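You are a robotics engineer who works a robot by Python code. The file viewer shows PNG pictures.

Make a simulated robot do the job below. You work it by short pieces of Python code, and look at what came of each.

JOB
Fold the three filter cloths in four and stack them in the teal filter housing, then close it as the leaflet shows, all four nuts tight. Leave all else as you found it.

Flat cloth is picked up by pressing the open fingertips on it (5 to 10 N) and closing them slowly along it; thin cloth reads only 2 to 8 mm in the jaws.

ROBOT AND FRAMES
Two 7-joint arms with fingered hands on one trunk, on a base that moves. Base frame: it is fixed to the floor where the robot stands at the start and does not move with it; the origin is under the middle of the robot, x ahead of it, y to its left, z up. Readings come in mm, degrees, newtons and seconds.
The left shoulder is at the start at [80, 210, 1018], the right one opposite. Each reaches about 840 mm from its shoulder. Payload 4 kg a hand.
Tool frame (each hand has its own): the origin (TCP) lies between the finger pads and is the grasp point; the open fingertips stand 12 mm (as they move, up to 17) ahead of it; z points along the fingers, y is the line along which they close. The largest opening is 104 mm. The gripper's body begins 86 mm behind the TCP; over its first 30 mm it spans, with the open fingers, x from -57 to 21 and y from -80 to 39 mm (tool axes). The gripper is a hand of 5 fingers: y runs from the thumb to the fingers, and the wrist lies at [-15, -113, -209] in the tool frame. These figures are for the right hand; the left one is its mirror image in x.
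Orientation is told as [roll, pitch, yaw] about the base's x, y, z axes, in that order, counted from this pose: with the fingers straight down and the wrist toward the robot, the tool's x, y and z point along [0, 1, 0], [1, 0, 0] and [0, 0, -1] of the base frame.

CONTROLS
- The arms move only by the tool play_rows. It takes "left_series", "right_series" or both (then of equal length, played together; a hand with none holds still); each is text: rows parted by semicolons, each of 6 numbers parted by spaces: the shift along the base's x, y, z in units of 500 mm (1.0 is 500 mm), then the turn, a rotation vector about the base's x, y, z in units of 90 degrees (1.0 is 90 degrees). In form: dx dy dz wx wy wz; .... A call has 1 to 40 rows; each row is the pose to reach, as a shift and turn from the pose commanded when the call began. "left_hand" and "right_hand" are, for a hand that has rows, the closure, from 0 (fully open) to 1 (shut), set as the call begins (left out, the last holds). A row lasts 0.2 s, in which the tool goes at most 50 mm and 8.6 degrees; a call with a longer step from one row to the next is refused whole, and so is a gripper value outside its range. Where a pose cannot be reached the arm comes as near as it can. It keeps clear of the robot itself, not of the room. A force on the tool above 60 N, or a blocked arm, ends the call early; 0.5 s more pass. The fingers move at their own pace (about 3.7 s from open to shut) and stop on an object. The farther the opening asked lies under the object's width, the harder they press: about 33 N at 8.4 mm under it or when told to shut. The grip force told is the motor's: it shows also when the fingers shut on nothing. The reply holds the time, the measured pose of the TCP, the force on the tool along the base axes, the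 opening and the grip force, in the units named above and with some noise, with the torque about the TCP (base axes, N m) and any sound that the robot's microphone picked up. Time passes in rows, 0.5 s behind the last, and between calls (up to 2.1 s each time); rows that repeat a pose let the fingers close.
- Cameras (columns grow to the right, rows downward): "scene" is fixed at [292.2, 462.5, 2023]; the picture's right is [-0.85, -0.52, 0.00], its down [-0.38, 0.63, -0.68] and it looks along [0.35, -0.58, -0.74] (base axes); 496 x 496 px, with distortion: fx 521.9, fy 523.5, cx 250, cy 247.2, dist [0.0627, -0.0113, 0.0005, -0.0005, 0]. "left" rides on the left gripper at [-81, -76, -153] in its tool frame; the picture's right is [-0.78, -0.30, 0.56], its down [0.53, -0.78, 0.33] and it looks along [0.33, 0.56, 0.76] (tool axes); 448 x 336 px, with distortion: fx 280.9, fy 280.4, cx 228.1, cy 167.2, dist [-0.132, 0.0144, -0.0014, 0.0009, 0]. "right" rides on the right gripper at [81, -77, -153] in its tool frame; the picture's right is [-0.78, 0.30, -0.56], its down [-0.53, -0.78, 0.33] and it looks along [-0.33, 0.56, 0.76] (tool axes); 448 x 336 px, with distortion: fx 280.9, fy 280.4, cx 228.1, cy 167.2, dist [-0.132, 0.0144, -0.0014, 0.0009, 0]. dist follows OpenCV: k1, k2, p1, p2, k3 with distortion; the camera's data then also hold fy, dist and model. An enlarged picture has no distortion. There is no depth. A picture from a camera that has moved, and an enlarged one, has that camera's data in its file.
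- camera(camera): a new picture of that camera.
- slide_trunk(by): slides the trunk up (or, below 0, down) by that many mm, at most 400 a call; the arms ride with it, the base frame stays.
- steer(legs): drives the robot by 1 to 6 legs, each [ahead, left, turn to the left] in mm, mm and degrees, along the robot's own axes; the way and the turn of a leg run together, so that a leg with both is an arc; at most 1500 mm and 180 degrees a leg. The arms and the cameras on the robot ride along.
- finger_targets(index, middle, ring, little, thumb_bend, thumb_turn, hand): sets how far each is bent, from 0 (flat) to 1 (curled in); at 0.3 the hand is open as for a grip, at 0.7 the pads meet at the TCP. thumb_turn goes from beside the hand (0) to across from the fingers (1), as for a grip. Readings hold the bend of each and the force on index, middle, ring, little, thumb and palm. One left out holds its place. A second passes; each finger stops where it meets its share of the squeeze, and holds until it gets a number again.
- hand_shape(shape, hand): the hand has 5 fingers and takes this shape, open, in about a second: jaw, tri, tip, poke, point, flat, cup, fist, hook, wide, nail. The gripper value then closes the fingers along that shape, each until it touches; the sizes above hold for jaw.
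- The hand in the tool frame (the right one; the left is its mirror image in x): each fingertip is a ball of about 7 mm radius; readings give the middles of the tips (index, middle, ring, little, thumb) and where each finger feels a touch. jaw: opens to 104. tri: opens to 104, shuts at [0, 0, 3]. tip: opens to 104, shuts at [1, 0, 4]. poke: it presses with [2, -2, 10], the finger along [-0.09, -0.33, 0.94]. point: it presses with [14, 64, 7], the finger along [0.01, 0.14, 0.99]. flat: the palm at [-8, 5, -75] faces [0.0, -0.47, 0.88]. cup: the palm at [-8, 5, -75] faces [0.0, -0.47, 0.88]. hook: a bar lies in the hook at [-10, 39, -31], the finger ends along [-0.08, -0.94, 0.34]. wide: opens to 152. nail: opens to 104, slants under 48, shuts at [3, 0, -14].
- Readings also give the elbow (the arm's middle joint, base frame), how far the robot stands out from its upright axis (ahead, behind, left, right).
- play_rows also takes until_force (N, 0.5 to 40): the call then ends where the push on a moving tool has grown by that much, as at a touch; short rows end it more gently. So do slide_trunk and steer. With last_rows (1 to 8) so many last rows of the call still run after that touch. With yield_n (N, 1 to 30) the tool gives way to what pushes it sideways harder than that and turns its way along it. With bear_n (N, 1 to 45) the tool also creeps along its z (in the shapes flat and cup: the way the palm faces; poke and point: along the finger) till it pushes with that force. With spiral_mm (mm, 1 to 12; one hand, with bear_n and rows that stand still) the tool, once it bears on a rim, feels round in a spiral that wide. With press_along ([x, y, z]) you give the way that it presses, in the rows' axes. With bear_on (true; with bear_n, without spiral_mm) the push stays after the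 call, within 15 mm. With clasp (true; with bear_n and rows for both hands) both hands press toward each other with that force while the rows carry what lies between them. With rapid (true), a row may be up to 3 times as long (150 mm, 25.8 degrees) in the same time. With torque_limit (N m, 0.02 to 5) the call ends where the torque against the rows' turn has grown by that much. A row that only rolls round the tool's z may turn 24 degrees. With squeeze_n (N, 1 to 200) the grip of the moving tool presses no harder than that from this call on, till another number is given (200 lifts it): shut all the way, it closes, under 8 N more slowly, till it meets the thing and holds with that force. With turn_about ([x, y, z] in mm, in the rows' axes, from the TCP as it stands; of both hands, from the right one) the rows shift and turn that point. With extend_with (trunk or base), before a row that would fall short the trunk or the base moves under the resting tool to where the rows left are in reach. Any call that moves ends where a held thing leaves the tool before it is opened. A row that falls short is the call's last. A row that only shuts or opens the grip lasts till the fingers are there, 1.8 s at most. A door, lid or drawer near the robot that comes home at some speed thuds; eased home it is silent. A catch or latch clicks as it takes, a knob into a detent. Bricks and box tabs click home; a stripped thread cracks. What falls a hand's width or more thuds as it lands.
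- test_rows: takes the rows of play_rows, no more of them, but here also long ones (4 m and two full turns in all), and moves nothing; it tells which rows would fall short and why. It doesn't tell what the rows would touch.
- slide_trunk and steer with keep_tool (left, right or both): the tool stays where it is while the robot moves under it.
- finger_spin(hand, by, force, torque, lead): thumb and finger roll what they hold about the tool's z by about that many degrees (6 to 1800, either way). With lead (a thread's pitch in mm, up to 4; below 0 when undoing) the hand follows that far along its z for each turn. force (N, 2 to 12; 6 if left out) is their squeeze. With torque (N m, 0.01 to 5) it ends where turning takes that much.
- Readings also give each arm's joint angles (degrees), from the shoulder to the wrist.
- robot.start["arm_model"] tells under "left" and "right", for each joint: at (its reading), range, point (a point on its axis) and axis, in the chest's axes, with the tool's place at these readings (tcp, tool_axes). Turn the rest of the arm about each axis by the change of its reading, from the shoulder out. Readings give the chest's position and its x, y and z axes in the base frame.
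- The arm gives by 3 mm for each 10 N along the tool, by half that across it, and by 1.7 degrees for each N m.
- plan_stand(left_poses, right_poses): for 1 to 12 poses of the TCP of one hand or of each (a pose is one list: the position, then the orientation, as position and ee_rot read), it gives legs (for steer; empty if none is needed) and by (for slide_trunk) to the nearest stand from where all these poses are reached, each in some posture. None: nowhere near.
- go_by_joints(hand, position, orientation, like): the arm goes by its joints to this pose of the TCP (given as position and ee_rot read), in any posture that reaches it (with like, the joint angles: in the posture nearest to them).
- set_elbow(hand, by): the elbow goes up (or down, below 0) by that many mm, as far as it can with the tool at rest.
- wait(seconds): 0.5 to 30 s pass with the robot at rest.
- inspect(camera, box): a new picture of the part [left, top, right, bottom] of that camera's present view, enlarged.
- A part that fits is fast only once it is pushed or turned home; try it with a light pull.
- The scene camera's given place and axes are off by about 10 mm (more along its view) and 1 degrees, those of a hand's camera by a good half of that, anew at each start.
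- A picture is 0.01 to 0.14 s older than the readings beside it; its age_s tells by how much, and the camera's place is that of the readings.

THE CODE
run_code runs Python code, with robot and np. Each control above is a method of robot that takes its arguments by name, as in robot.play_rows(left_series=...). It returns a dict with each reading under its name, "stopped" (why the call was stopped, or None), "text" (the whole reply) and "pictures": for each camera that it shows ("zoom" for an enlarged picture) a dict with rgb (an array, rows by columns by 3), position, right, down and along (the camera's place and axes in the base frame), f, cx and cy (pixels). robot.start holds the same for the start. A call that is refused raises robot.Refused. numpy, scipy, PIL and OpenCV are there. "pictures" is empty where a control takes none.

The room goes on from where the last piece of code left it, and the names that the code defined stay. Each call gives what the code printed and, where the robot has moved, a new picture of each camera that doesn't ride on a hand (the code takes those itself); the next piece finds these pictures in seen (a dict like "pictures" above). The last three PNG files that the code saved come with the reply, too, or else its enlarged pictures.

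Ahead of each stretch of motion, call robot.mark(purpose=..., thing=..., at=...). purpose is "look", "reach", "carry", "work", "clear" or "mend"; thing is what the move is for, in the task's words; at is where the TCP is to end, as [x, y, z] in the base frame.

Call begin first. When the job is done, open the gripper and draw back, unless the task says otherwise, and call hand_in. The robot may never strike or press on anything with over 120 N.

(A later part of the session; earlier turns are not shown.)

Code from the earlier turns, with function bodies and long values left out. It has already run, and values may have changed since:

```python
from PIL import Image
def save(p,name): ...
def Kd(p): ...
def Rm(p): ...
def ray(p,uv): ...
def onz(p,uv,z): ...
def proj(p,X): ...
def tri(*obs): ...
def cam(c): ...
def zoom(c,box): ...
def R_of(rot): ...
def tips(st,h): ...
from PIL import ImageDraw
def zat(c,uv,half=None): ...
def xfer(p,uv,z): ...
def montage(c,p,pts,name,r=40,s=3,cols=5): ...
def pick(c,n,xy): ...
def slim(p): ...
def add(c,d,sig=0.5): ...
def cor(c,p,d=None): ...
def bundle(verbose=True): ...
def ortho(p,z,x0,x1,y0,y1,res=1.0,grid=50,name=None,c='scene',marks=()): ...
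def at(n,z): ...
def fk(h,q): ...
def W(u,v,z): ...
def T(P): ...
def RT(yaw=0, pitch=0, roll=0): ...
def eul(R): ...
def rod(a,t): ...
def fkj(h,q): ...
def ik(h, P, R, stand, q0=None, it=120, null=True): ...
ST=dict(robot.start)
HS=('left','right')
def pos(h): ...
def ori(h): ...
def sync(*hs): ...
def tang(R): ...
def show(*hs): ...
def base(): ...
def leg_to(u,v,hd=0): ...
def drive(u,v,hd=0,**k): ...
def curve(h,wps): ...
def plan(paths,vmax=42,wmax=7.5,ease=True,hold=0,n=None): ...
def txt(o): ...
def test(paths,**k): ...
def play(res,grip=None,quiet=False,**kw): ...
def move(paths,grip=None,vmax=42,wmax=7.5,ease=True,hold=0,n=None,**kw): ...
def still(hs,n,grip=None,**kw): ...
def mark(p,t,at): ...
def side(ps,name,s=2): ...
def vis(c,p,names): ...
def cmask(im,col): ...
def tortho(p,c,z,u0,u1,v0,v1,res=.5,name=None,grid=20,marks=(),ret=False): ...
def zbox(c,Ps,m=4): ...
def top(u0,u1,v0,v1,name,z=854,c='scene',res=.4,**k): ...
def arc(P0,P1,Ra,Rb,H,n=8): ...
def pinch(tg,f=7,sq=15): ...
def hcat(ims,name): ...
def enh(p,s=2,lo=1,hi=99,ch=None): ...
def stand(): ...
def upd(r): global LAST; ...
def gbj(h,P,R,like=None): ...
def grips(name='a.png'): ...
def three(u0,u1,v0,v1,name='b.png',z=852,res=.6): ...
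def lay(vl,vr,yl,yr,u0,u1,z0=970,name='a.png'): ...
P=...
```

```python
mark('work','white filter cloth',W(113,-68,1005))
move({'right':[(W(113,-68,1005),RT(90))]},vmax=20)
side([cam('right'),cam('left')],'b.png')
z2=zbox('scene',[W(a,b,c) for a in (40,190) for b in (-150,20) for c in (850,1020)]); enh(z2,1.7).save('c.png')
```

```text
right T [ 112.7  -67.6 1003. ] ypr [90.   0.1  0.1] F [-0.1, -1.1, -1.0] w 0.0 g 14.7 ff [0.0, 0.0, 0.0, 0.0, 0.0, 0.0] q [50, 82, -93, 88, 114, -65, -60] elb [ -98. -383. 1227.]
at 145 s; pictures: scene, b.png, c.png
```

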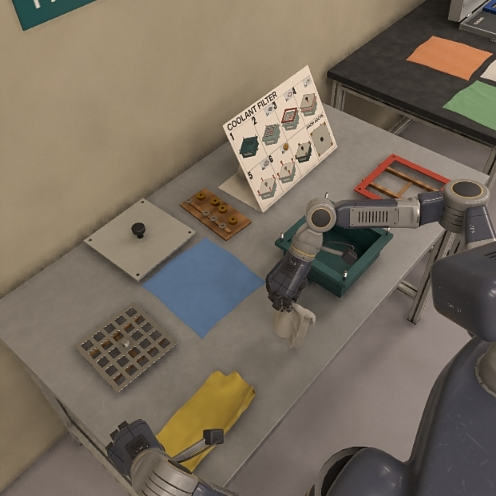

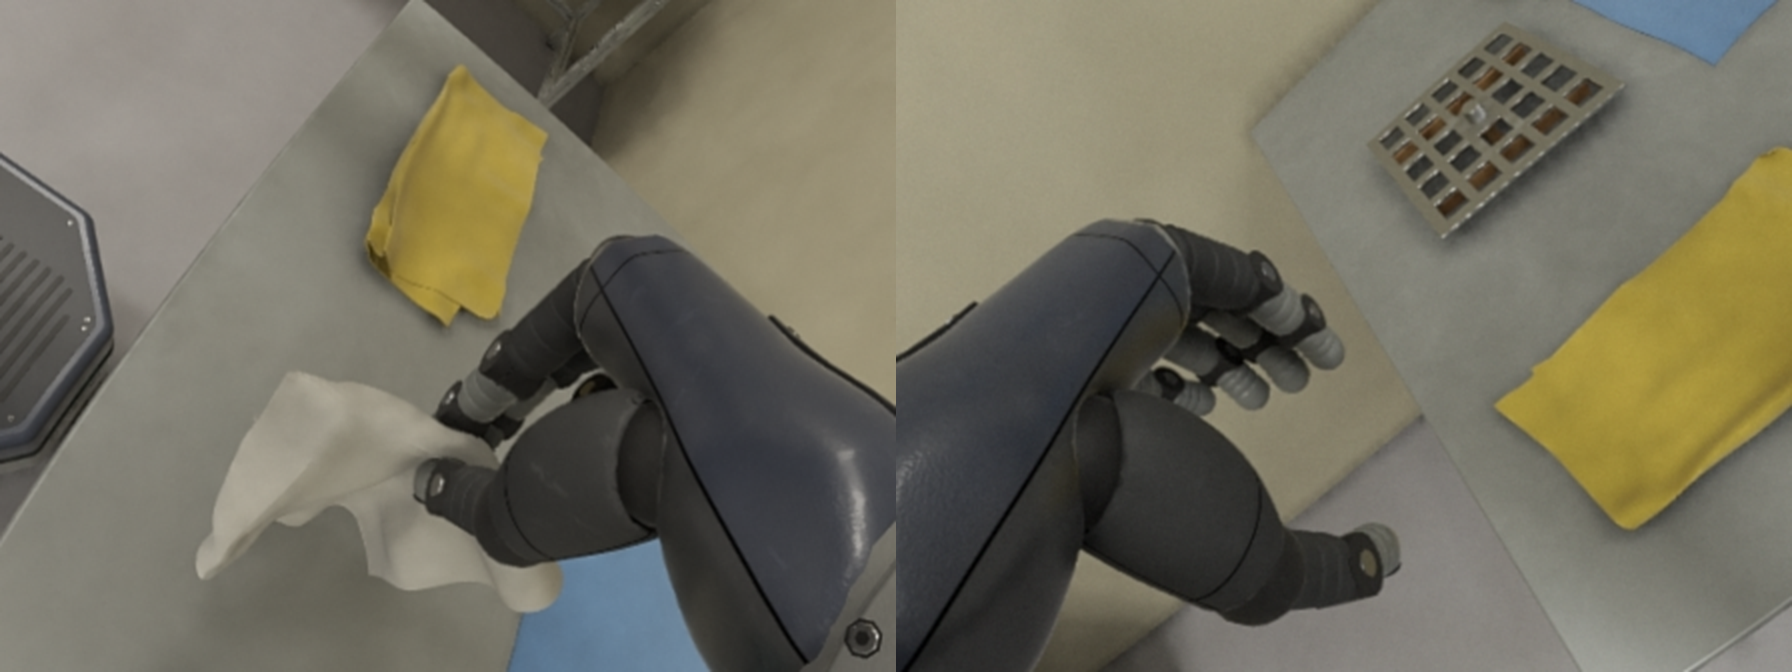

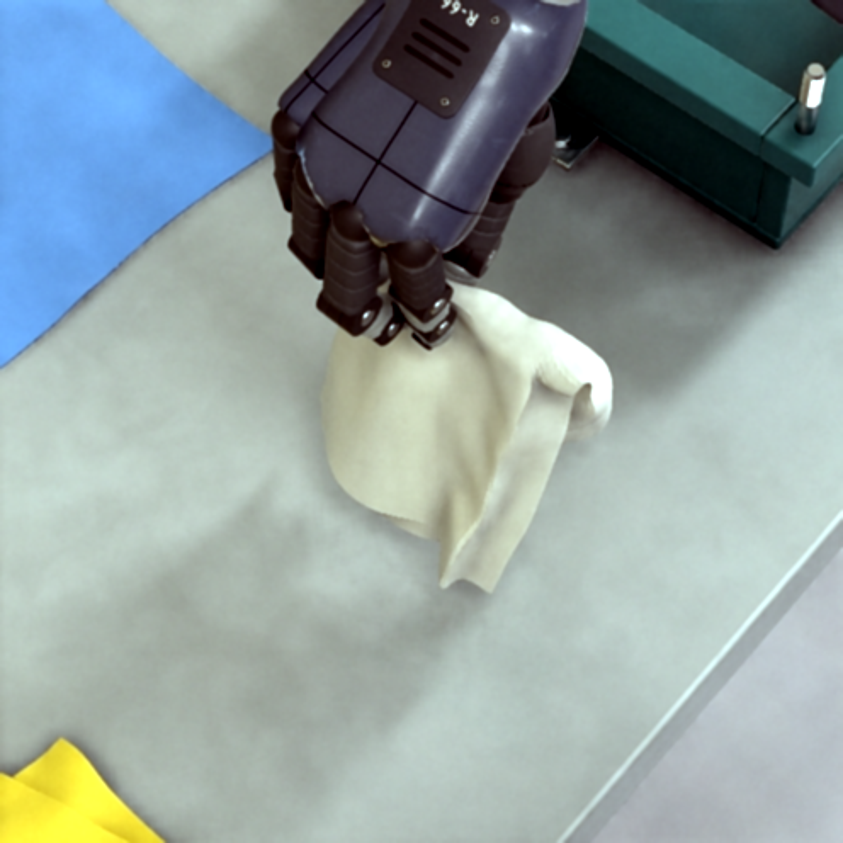

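```python
z1=zoom('right',[90,175,290,325]); enh(z1,3.2).save('a.png')
z2=zoom('scene',[265,290,325,350]); enh(z2,2).save('b.png')
```

```text
at 147 s; pictures: a.png, b.png
```

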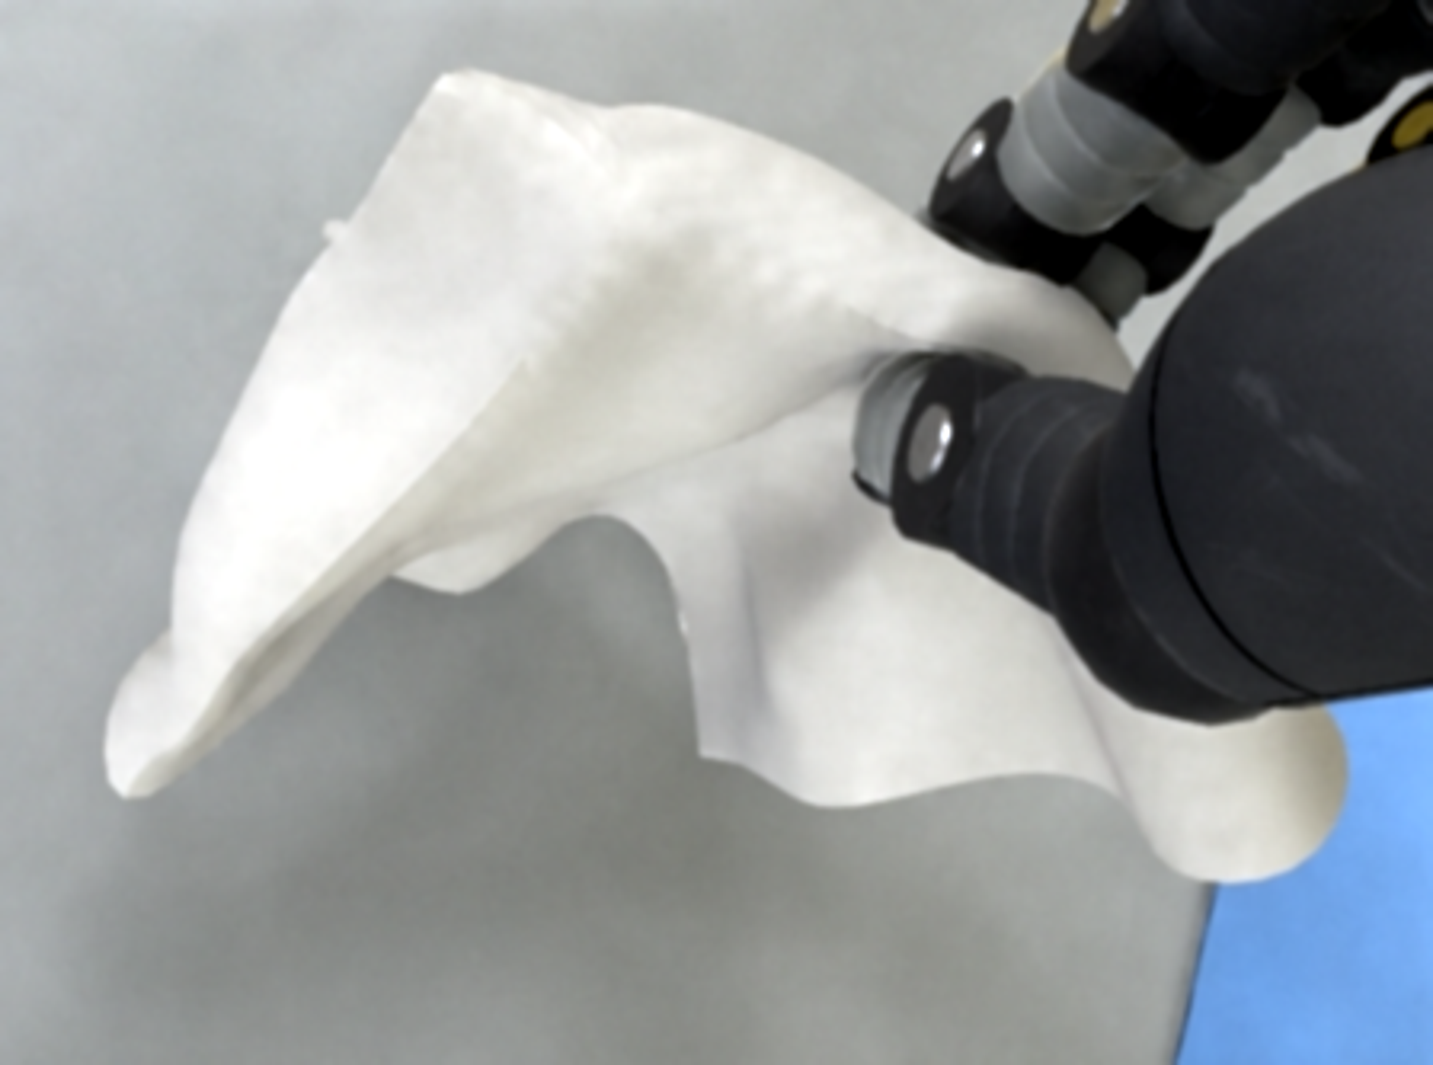

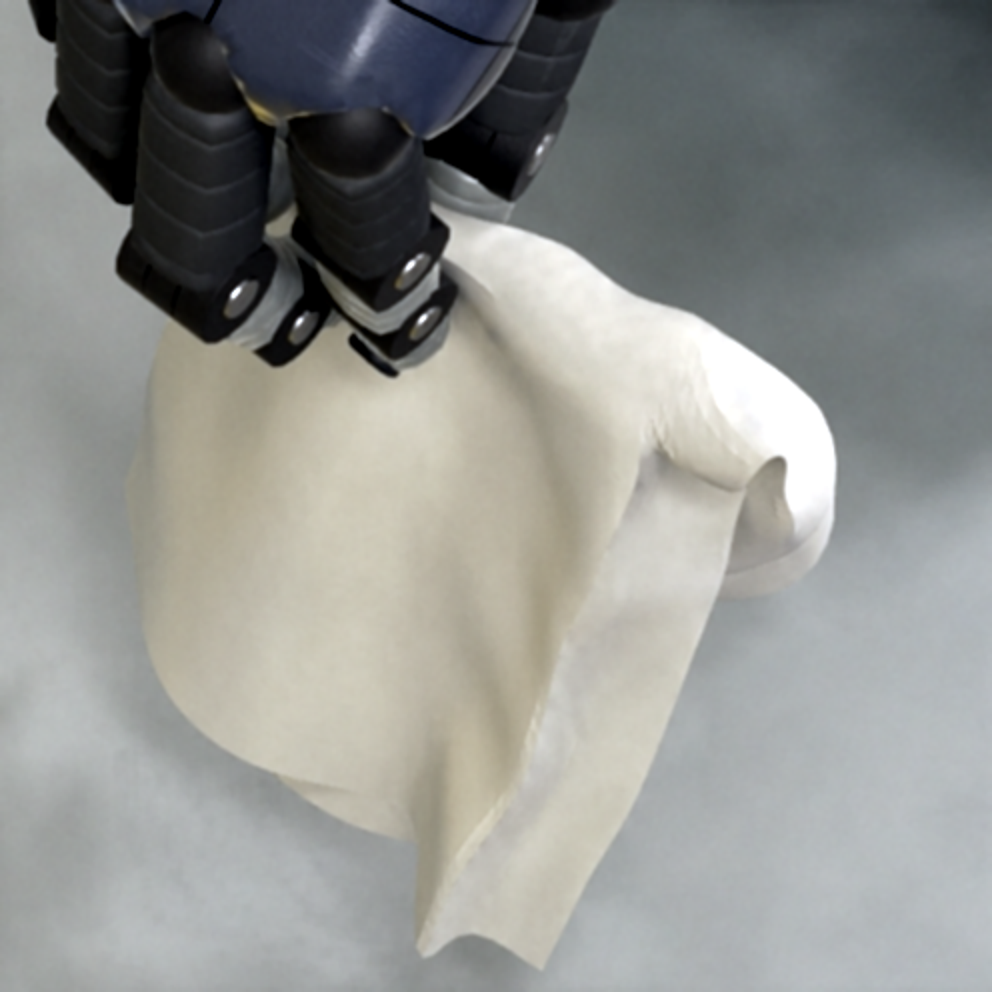

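```python
HV=-366
CARRY={'right':[(W(100,-130,1085),RT(70,3)),(W(70,-262,1120),RT(35,6)),(W(40,-355,1085),RT(4,6)),(W(45,HV,1040),RT(0,5))]}
def layin(zf):
    return [(W(95,HV,992),RT(0,3)),(W(140,HV,948),RT(0,0)),(W(185,HV,(905+zf+25)/2),RT(0,-3)),(W(219,HV,zf),RT(0,-5))]
test({'right':CARRY['right']+layin(878)},vmax=35)
mark('carry','white filter cloth',W(219,HV,878))
move(CARRY,vmax=35)
z2=zbox('scene',[W(a,b,c) for a in (0,300) for b in (-480,-250) for c in (850,1050)]); hcat([enh(z2,1.5),enh(cam('right'),2)],'a.png')
```

```text
22 rows: every row is in reach
right fingertips at the last pose, as now bent (base frame): [[662.0, -482.0, 872.0], [660.0, -496.0, 872.0], [654.0, -511.0, 875.0], [653.0, -526.0, 888.0], [647.0, -485.0, 874.0]]
right T [  44.6 -365.3 1037.4] ypr [-0.1  5.3 -0. ] F [0.1, -0.2, 1.3] w 0.0 g 14.6 ff [0.1, 0.1, 0.0, 0.0, 0.0, 0.0] q [107, 64, -79, 112, 70, -66, -1] elb [-372. -394. 1134.]
at 152 s; pictures: scene, a.png
```

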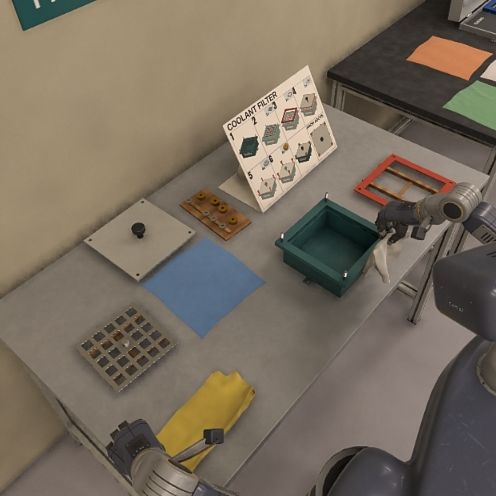

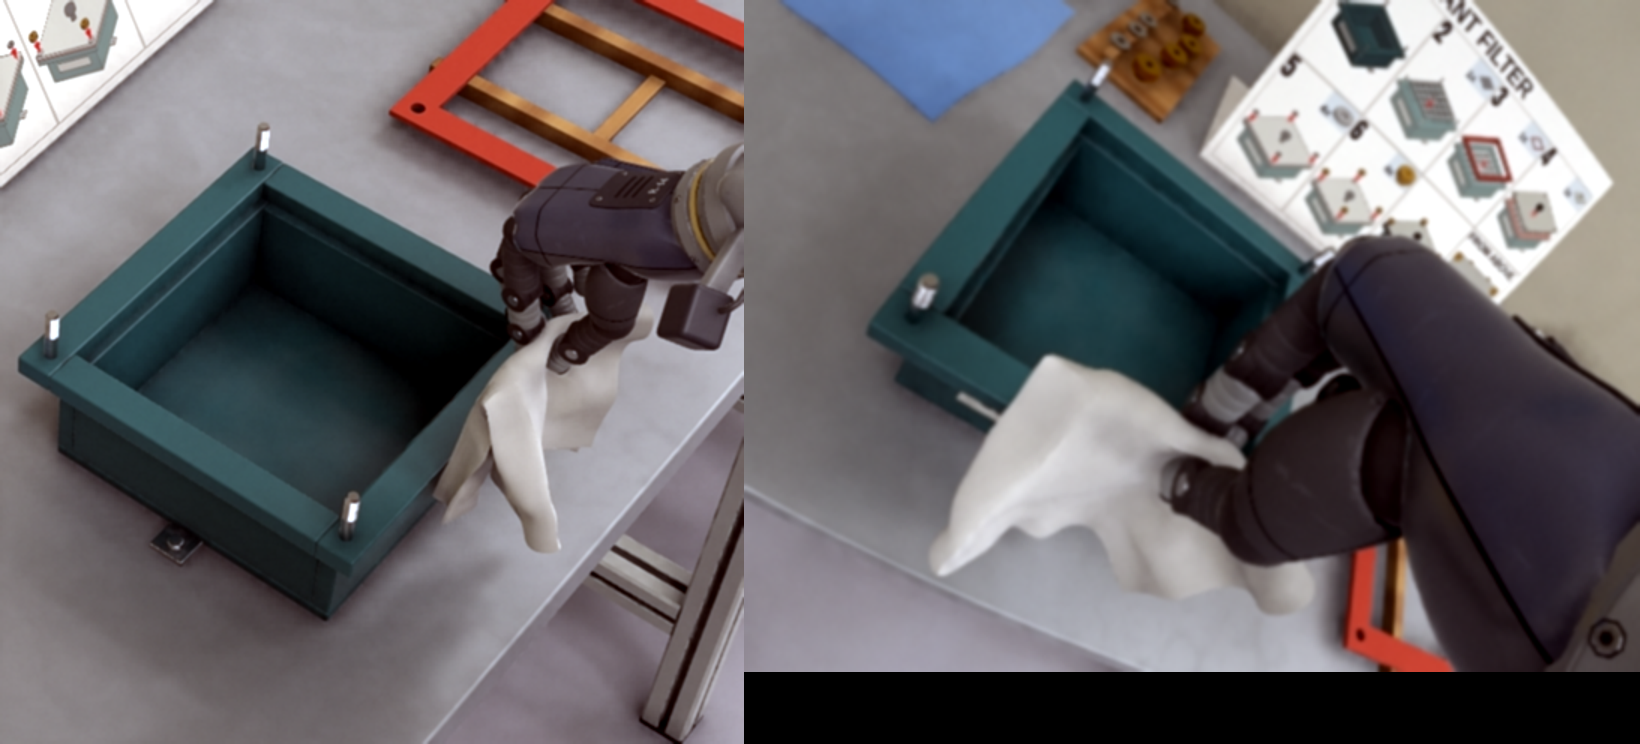

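```python
move({'right':layin(878)},vmax=17)
z2=zbox('scene',[W(a,b,c) for a in (60,300) for b in (-480,-250) for c in (850,980)]); hcat([enh(z2,1.5),enh(cam('right'),2)],'a.png')
```

```text
right T [ 218.3 -366.   876.2] ypr [ 0.2 -5.1  0. ] F [0.7, -1.4, 0.3] w 0.0 g 14.9 ff [0.0, 0.1, 0.1, 0.1, 0.0, 0.0] q [64, 61, -81, 62, 62, -52, -3] elb [-178. -386. 1119.]
at 158 s; pictures: scene, a.png
```

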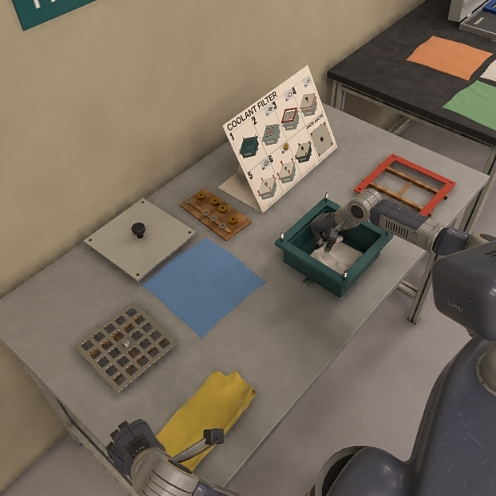

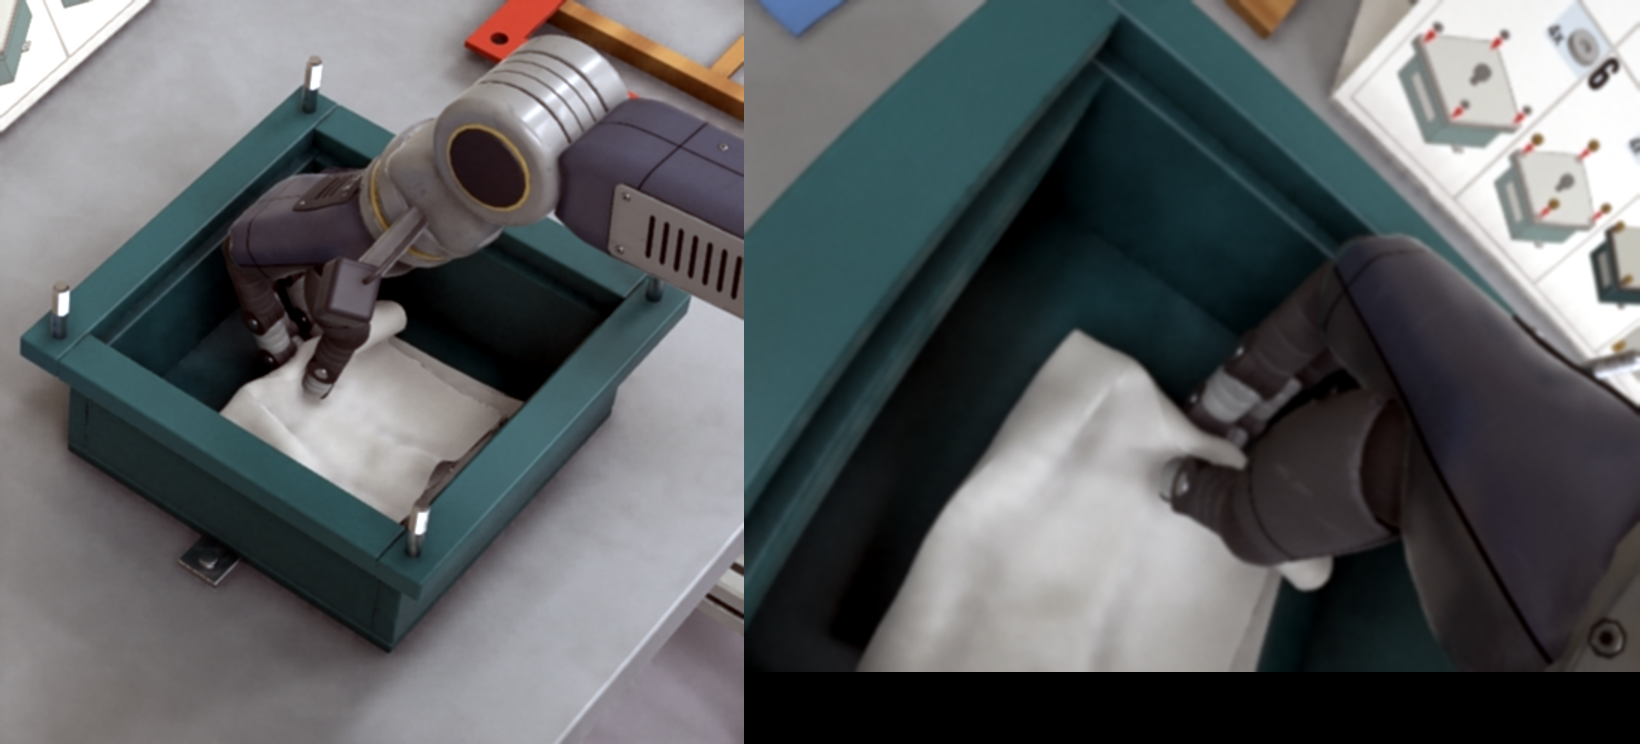

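```python
z2=zoom('scene',[308,228,368,288]); enh(z2,2.2).save('a.png')
q=cor('scene',z2)
for uv in [(300,300)]: pass
I=Image.fromarray(z2['rgb']).resize((992,992),Image.BICUBIC); d=ImageDraw.Draw(I)
for z,col in ((857,(255,0,0)),(877,(255,255,0)),(897,(0,255,255))):
    uv=proj(q,[W(99,-277,z),W(99,-455,z),W(277,-455,z),W(277,-277,z),W(99,-277,z)])*2
    d.line([tuple(x) for x in uv],fill=col)
I.save('b.png')
```

```text
at 158 s; pictures: a.png, b.png
```

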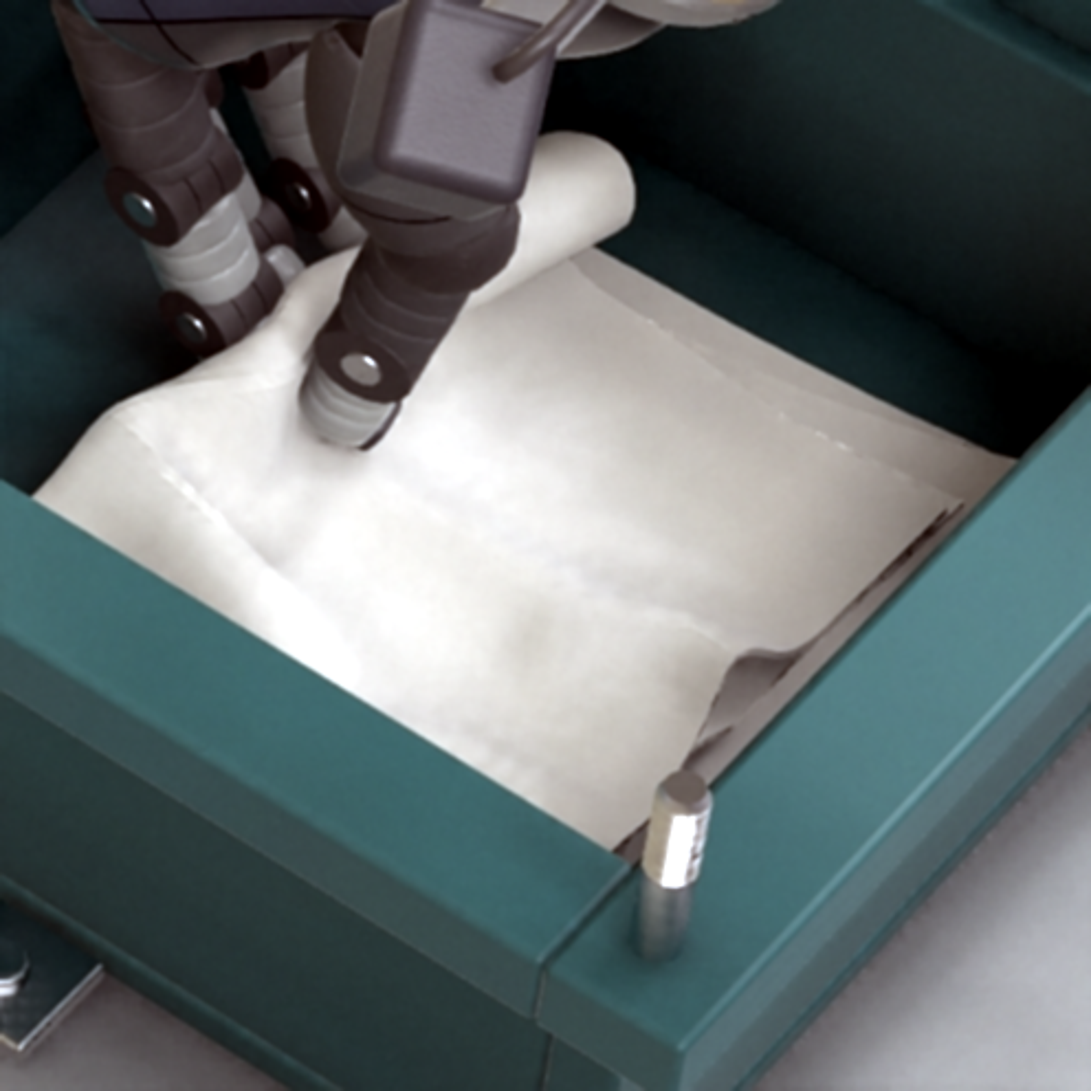

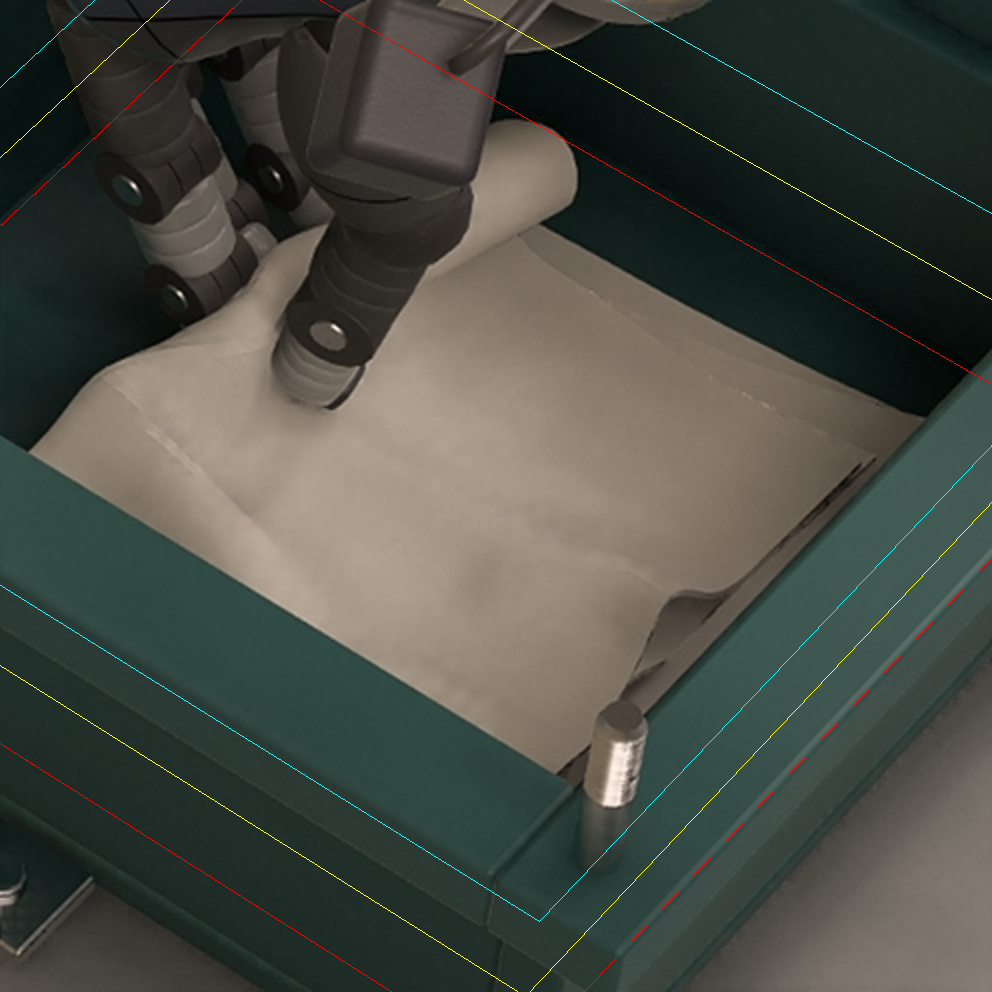

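```python
mark('clear','white filter cloth',W(200,HV,1010))
move({'right':[(W(219,HV,879),None),(W(221,HV,890),RT(0,0)),(W(221,HV,915),RT(0,2))]},grip=0.78,vmax=9,quiet=True)
move({'right':[(W(218,HV,965),RT(3,3)),(W(205,-345,1030),RT(15,3))]},vmax=35)
z2=zbox('scene',[W(a,b,c) for a in (60,300) for b in (-480,-250) for c in (850,980)]); hcat([enh(z2,1.5),enh(cam('right'),2)],'a.png')
pr=cam('right'); tortho(pr,'right',861,80,300,-475,-255,.3,'b.png')
```

```text
right T [ 204.5 -345.3 1027.6] ypr [14.9  3.1 -0.2] F [-2.1, -2.6, 0.9] w 25.1 g 0.1 ff [0.0, 0.0, 0.1, 0.0, 0.0, 0.1] q [72, 71, -74, 79, 77, -62, -15] elb [-207. -417. 1165.]
at 161 s; pictures: scene, a.png, b.png
```

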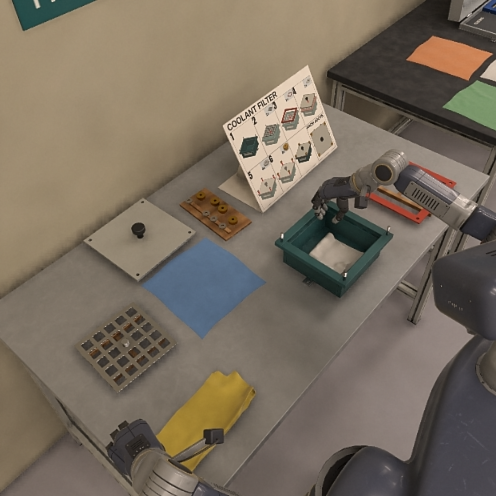

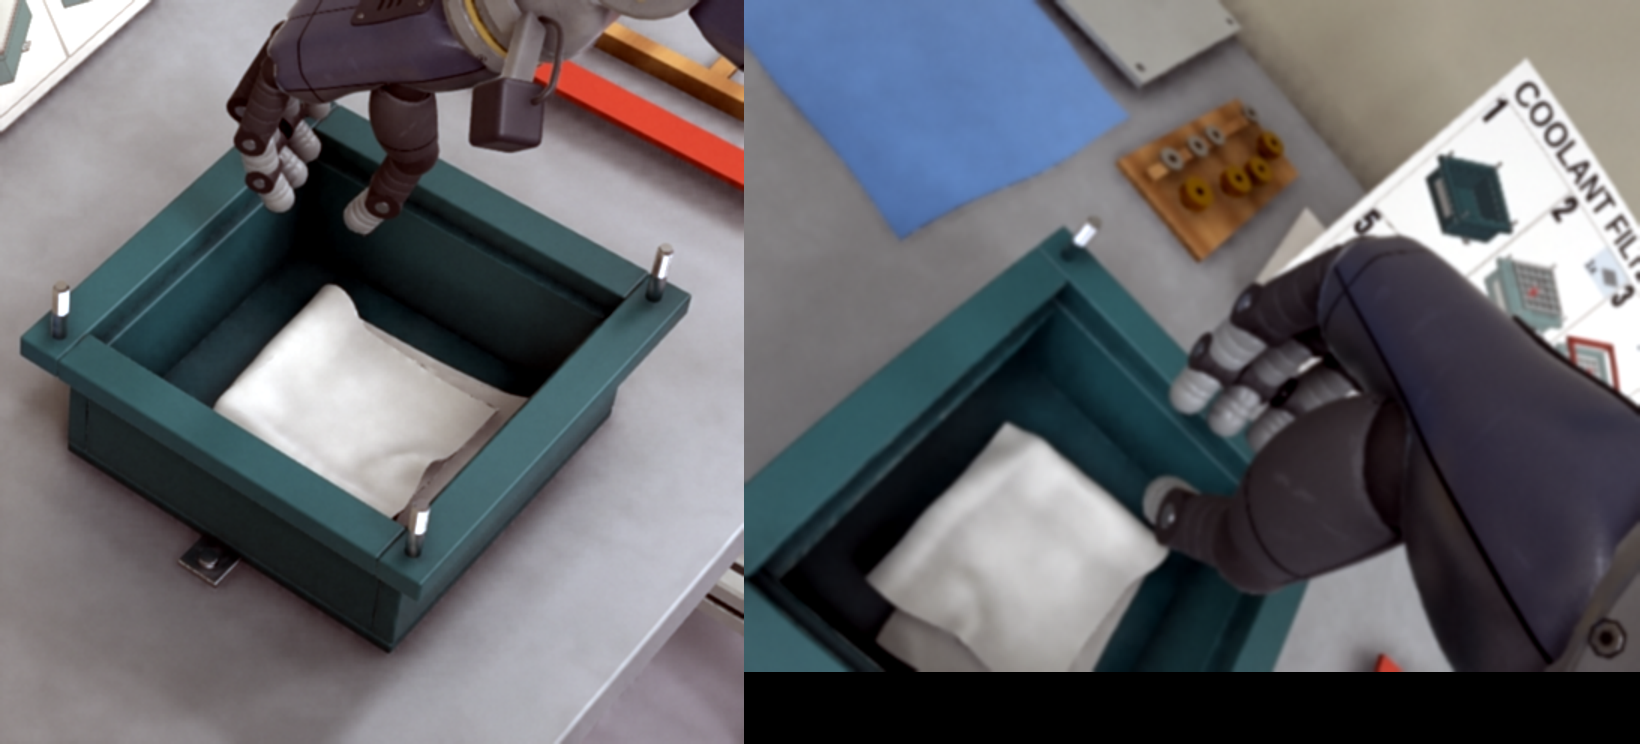

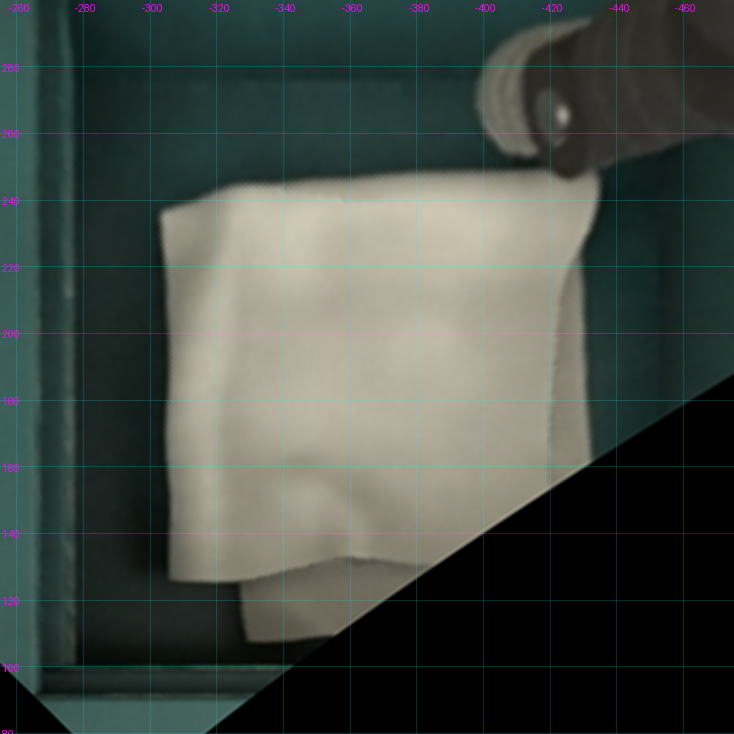

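```python
mark('mend','yellow filter cloth',W(183,143,878))
P={'left':[(W(100,375,1030),RT(-6,6)),(W(140,345,930),RT(8,1)),(W(150,339,878),RT(10))],'right':[(W(195,-150,1030),RT(50,2)),(W(184,120,940),RT(86,0)),(W(183,143,878),RT(90))]}
test(P)
move(P,grip=0.61)
pl,pr=cam('left'),cam('right')
mk=[T(t) for h in HS for t in tips(ST,h)[[0,1,4]]]
hcat([tortho(pl,'left',852.5,80,220,260,380,.2,marks=mk),tortho(pr,'right',852.5,80,220,70,220,.2,marks=mk)],'a.png')
side([pl,pr],'b.png')
```

```text
15 rows: every row is in reach
left fingertips at the last pose, as now bent (base frame): [[746.0, 216.0, 871.0], [745.0, 233.0, 871.0], [745.0, 250.0, 875.0], [747.0, 264.0, 887.0], [675.0, 222.0, 872.0]]
right fingertips at the last pose, as now bent (base frame): [[707.0, 43.0, 872.0], [724.0, 40.0, 872.0], [740.0, 37.0, 876.0], [756.0, 37.0, 888.0], [706.0, 3.0, 873.0]]
left T [149.3 340.7 874.8] ypr [ 9.9 -0.1 -0.2] F [-0.1, 0.0, 0.4] w 42.1 g 0.1 ff [0.0, 0.1, 0.0, 0.0, 0.1, 0.1] q [7, 10, 5, 99, 0, -72, -2] elb [-239.  280.  968.]
right T [182.3 144.3 874.7] ypr [89.9  0.2  0.2] F [0.6, -1.4, 0.7] w 41.2 g 0.0 ff [0.0, 0.1, 0.0, 0.0, 0.0, 0.0] q [5, 62, -77, 48, 93, -58, -59] elb [ -12. -184. 1124.]
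at 165 s; pictures: scene, a.png, b.png
```

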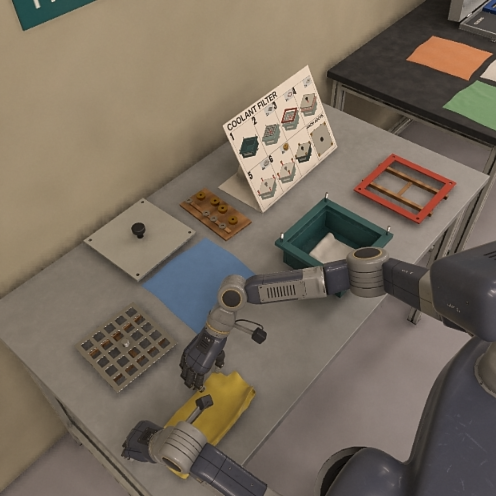

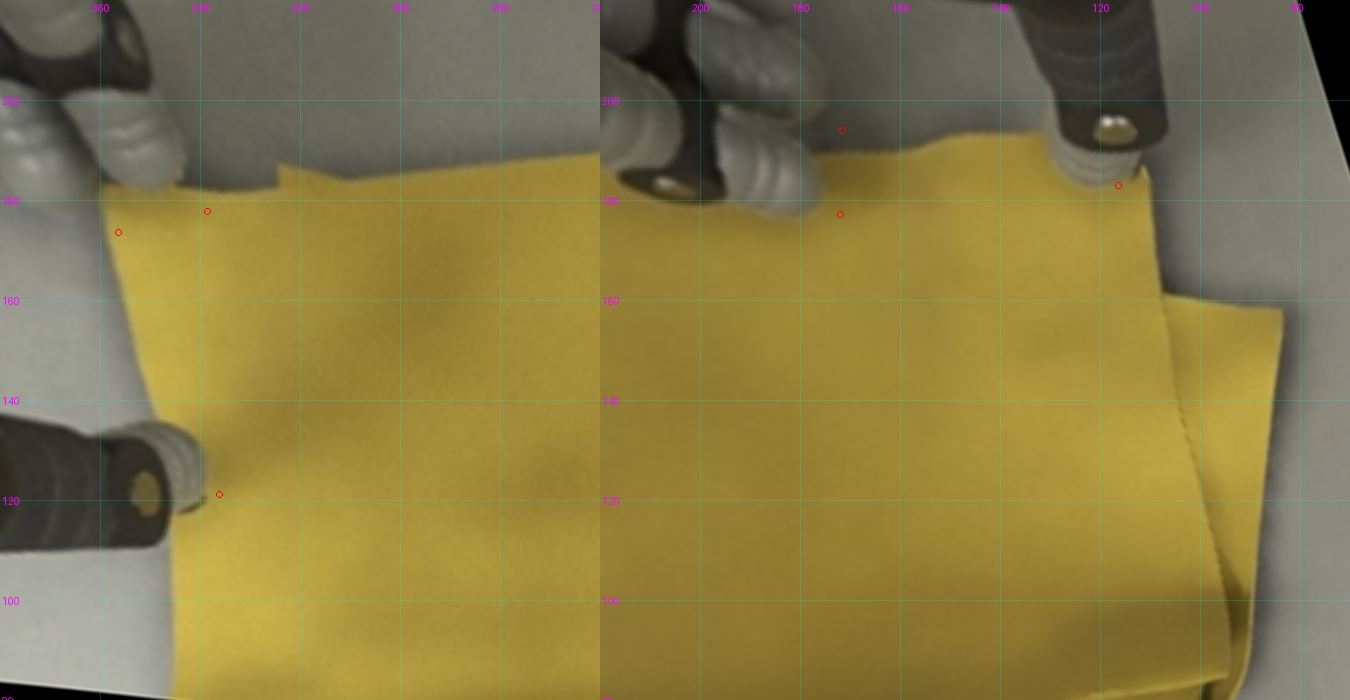

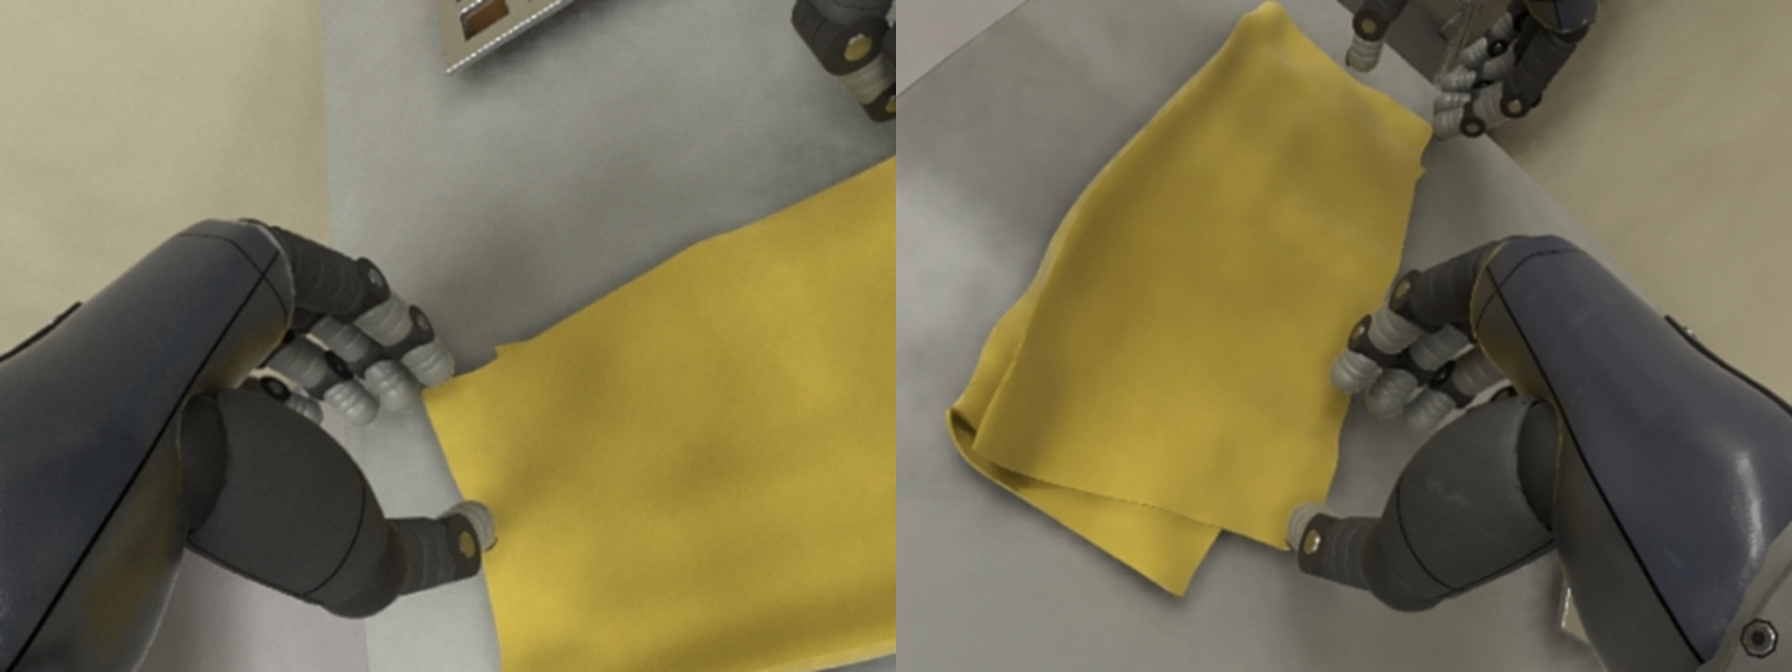

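```python
pinch({'left':[(W(147,337,864),None)],'right':[(W(177,145,864),None)]},f=8)
print(ST['left_fingertips'],ST['right_fingertips'])
grips(); side([cam('left'),cam('right')],'b.png')
```

```text
left T [146.8 336.5 861.4] ypr [ 9.8  0.5 -0.4] F [-1.3, -2.5, 7.9] w 8.2 g 14.3 ff [0.0, 0.0, 0.1, 0.0, 0.0, 0.0] q [7, 8, 4, 98, 0, -69, -1] elb [-248.  279.  967.]
right T [175.8 148.4 863. ] ypr [89.9  0.8  0. ] F [0.2, 0.4, 8.5] w 0.0 g 14.6 ff [0.1, 2.1, 0.0, 0.0, 0.0, 0.1] q [4, 61, -77, 48, 92, -56, -60] elb [ -17. -182. 1115.]
[[-5.4, 10.8, 3.7], [11.1, 8.9, 3.5], [27.0, 6.1, 0.8], [42.4, 8.1, -12.1], [-1.5, -4.5, -0.6]] [[6.2, 15.4, 3.8], [-11.7, 2.8, 4.7], [-26.6, 3.6, -0.2], [-42.4, 4.9, -11.7], [2.6, -1.3, 2.9]]
at 169 s; pictures: scene, a.png, b.png
```

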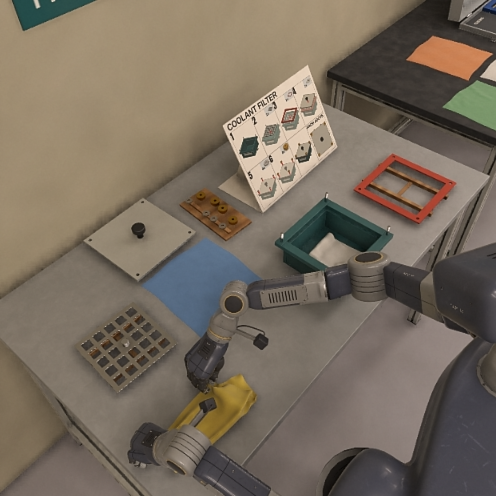

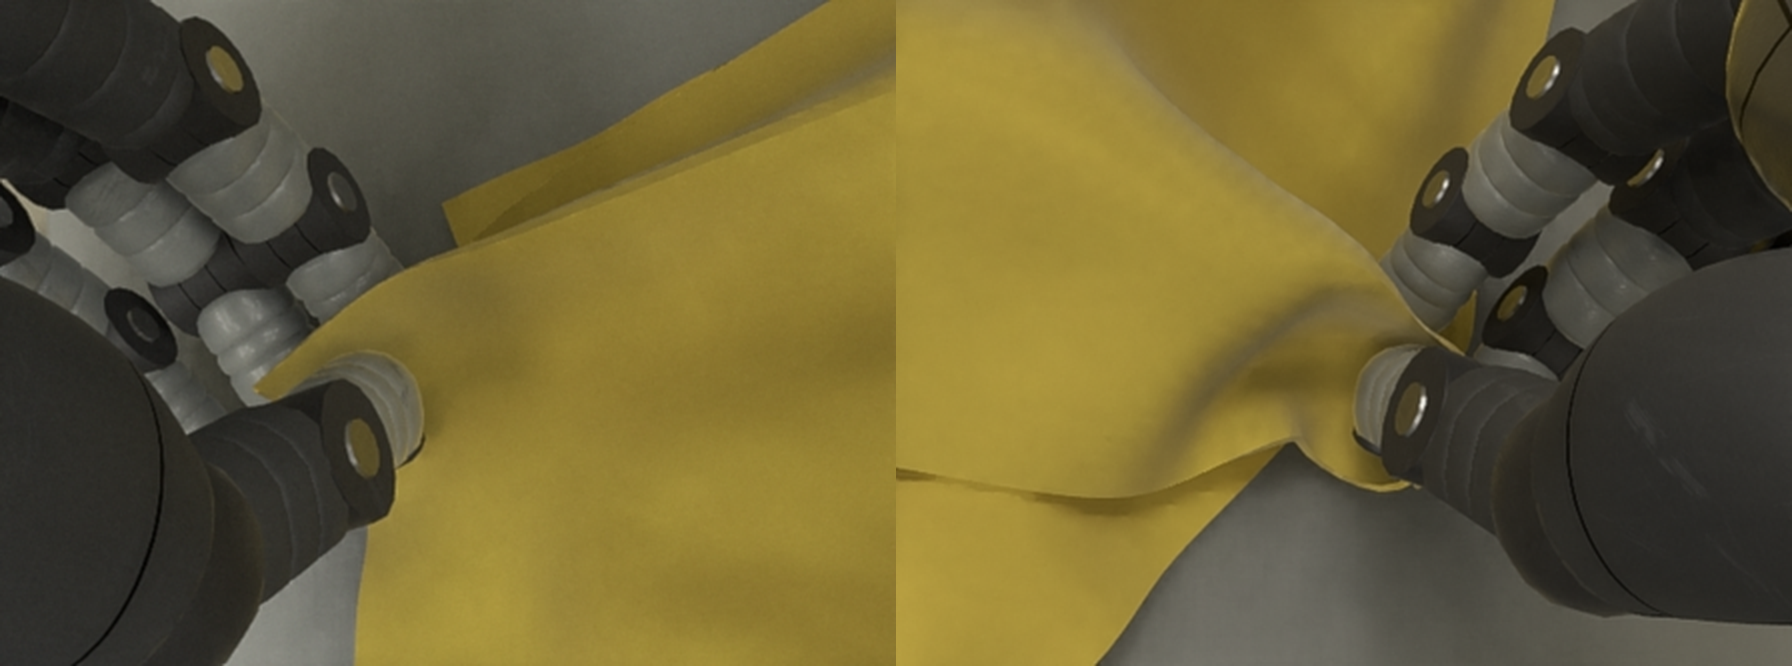

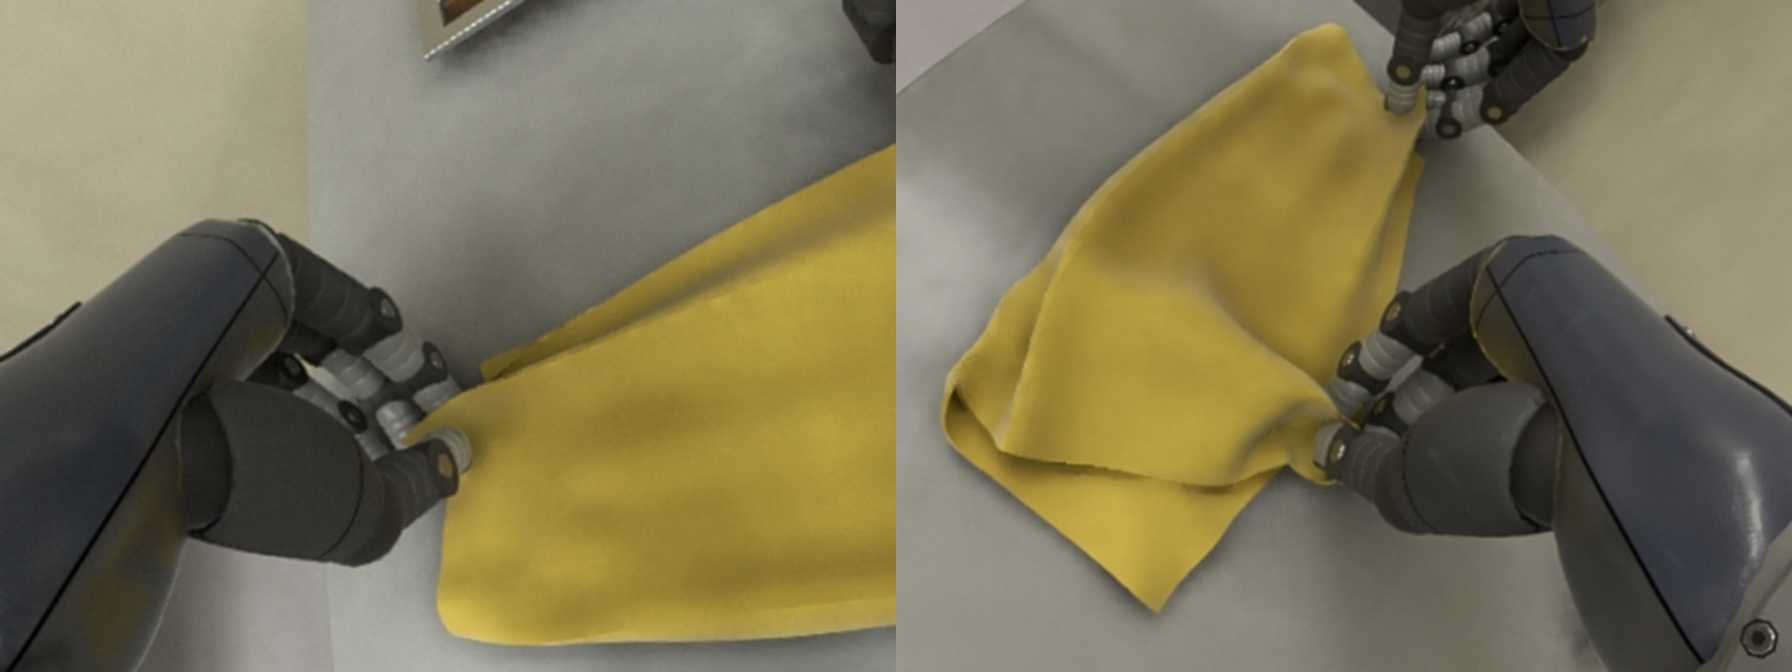

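```python
mark('mend','yellow filter cloth',W(110,135,1105))
move({'left':[(W(140,334,915),RT(6,2))],'right':[(W(165,143,925),RT(85,2))]},vmax=20)
side([cam('left'),cam('right')],'a.png')
if min(ST['left_grasp_force'],ST['right_grasp_force'])>10:
    P={'left':[(W(120,325,1000),RT(-5,8)),(W(110,320,1085),RT(-12,15))],'right':[(W(130,135,1020),RT(70,6)),(W(112,128,1105),RT(55,10))]}
    test(P,vmax=25); move(P,vmax=25)
    side([cam('left'),cam('right')],'b.png')
```

```text
left T [139.9 335.  912.8] ypr [ 5.9  2.1 -0.1] F [-0.5, -3.3, -2.3] w 5.0 g 14.9 ff [0.1, 0.1, 0.0, 0.1, 0.1, 0.0] q [8, 10, 5, 106, 4, -77, -6] elb [-239.  281.  968.]
right T [165.1 141.2 922.4] ypr [84.9  2.2 -0.1] F [-1.5, -0.3, 1.6] w 0.0 g 14.7 ff [0.0, 0.0, 0.0, 0.0, 0.1, 0.0] q [12, 64, -79, 64, 88, -57, -44] elb [ -17. -220. 1131.]
10 rows: every row is in reach
left fingertips at the last pose, as now bent (base frame): [[677.0, 201.0, 1081.0], [680.0, 218.0, 1081.0], [682.0, 234.0, 1082.0], [687.0, 250.0, 1095.0], [664.0, 210.0, 1080.0]]
right fingertips at the last pose, as now bent (base frame): [[644.0, 32.0, 1102.0], [649.0, 11.0, 1098.0], [659.0, 0.0, 1103.0], [670.0, -12.0, 1116.0], [637.0, 18.0, 1101.0]]
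left T [ 109.9  321.4 1083.3] ypr [-12.1  15.    0.1] F [-0.8, -2.8, -2.0] w 4.8 g 15.3 ff [0.1, 0.0, 0.1, 0.1, 0.0, 0.0] q [15, 25, 9, 125, 25, -104, -20] elb [-164.  302.  987.]
right T [ 112.9  125.9 1102.2] ypr [55.1 10.3  0.1] F [-1.3, 0.6, 0.1] w 0.0 g 14.8 ff [0.0, 0.1, 0.1, 0.1, 0.0, 0.0] q [25, 76, -74, 103, 64, -63, 21] elb [ -19. -284. 1192.]
at 173 s; pictures: scene, a.png, b.png
```

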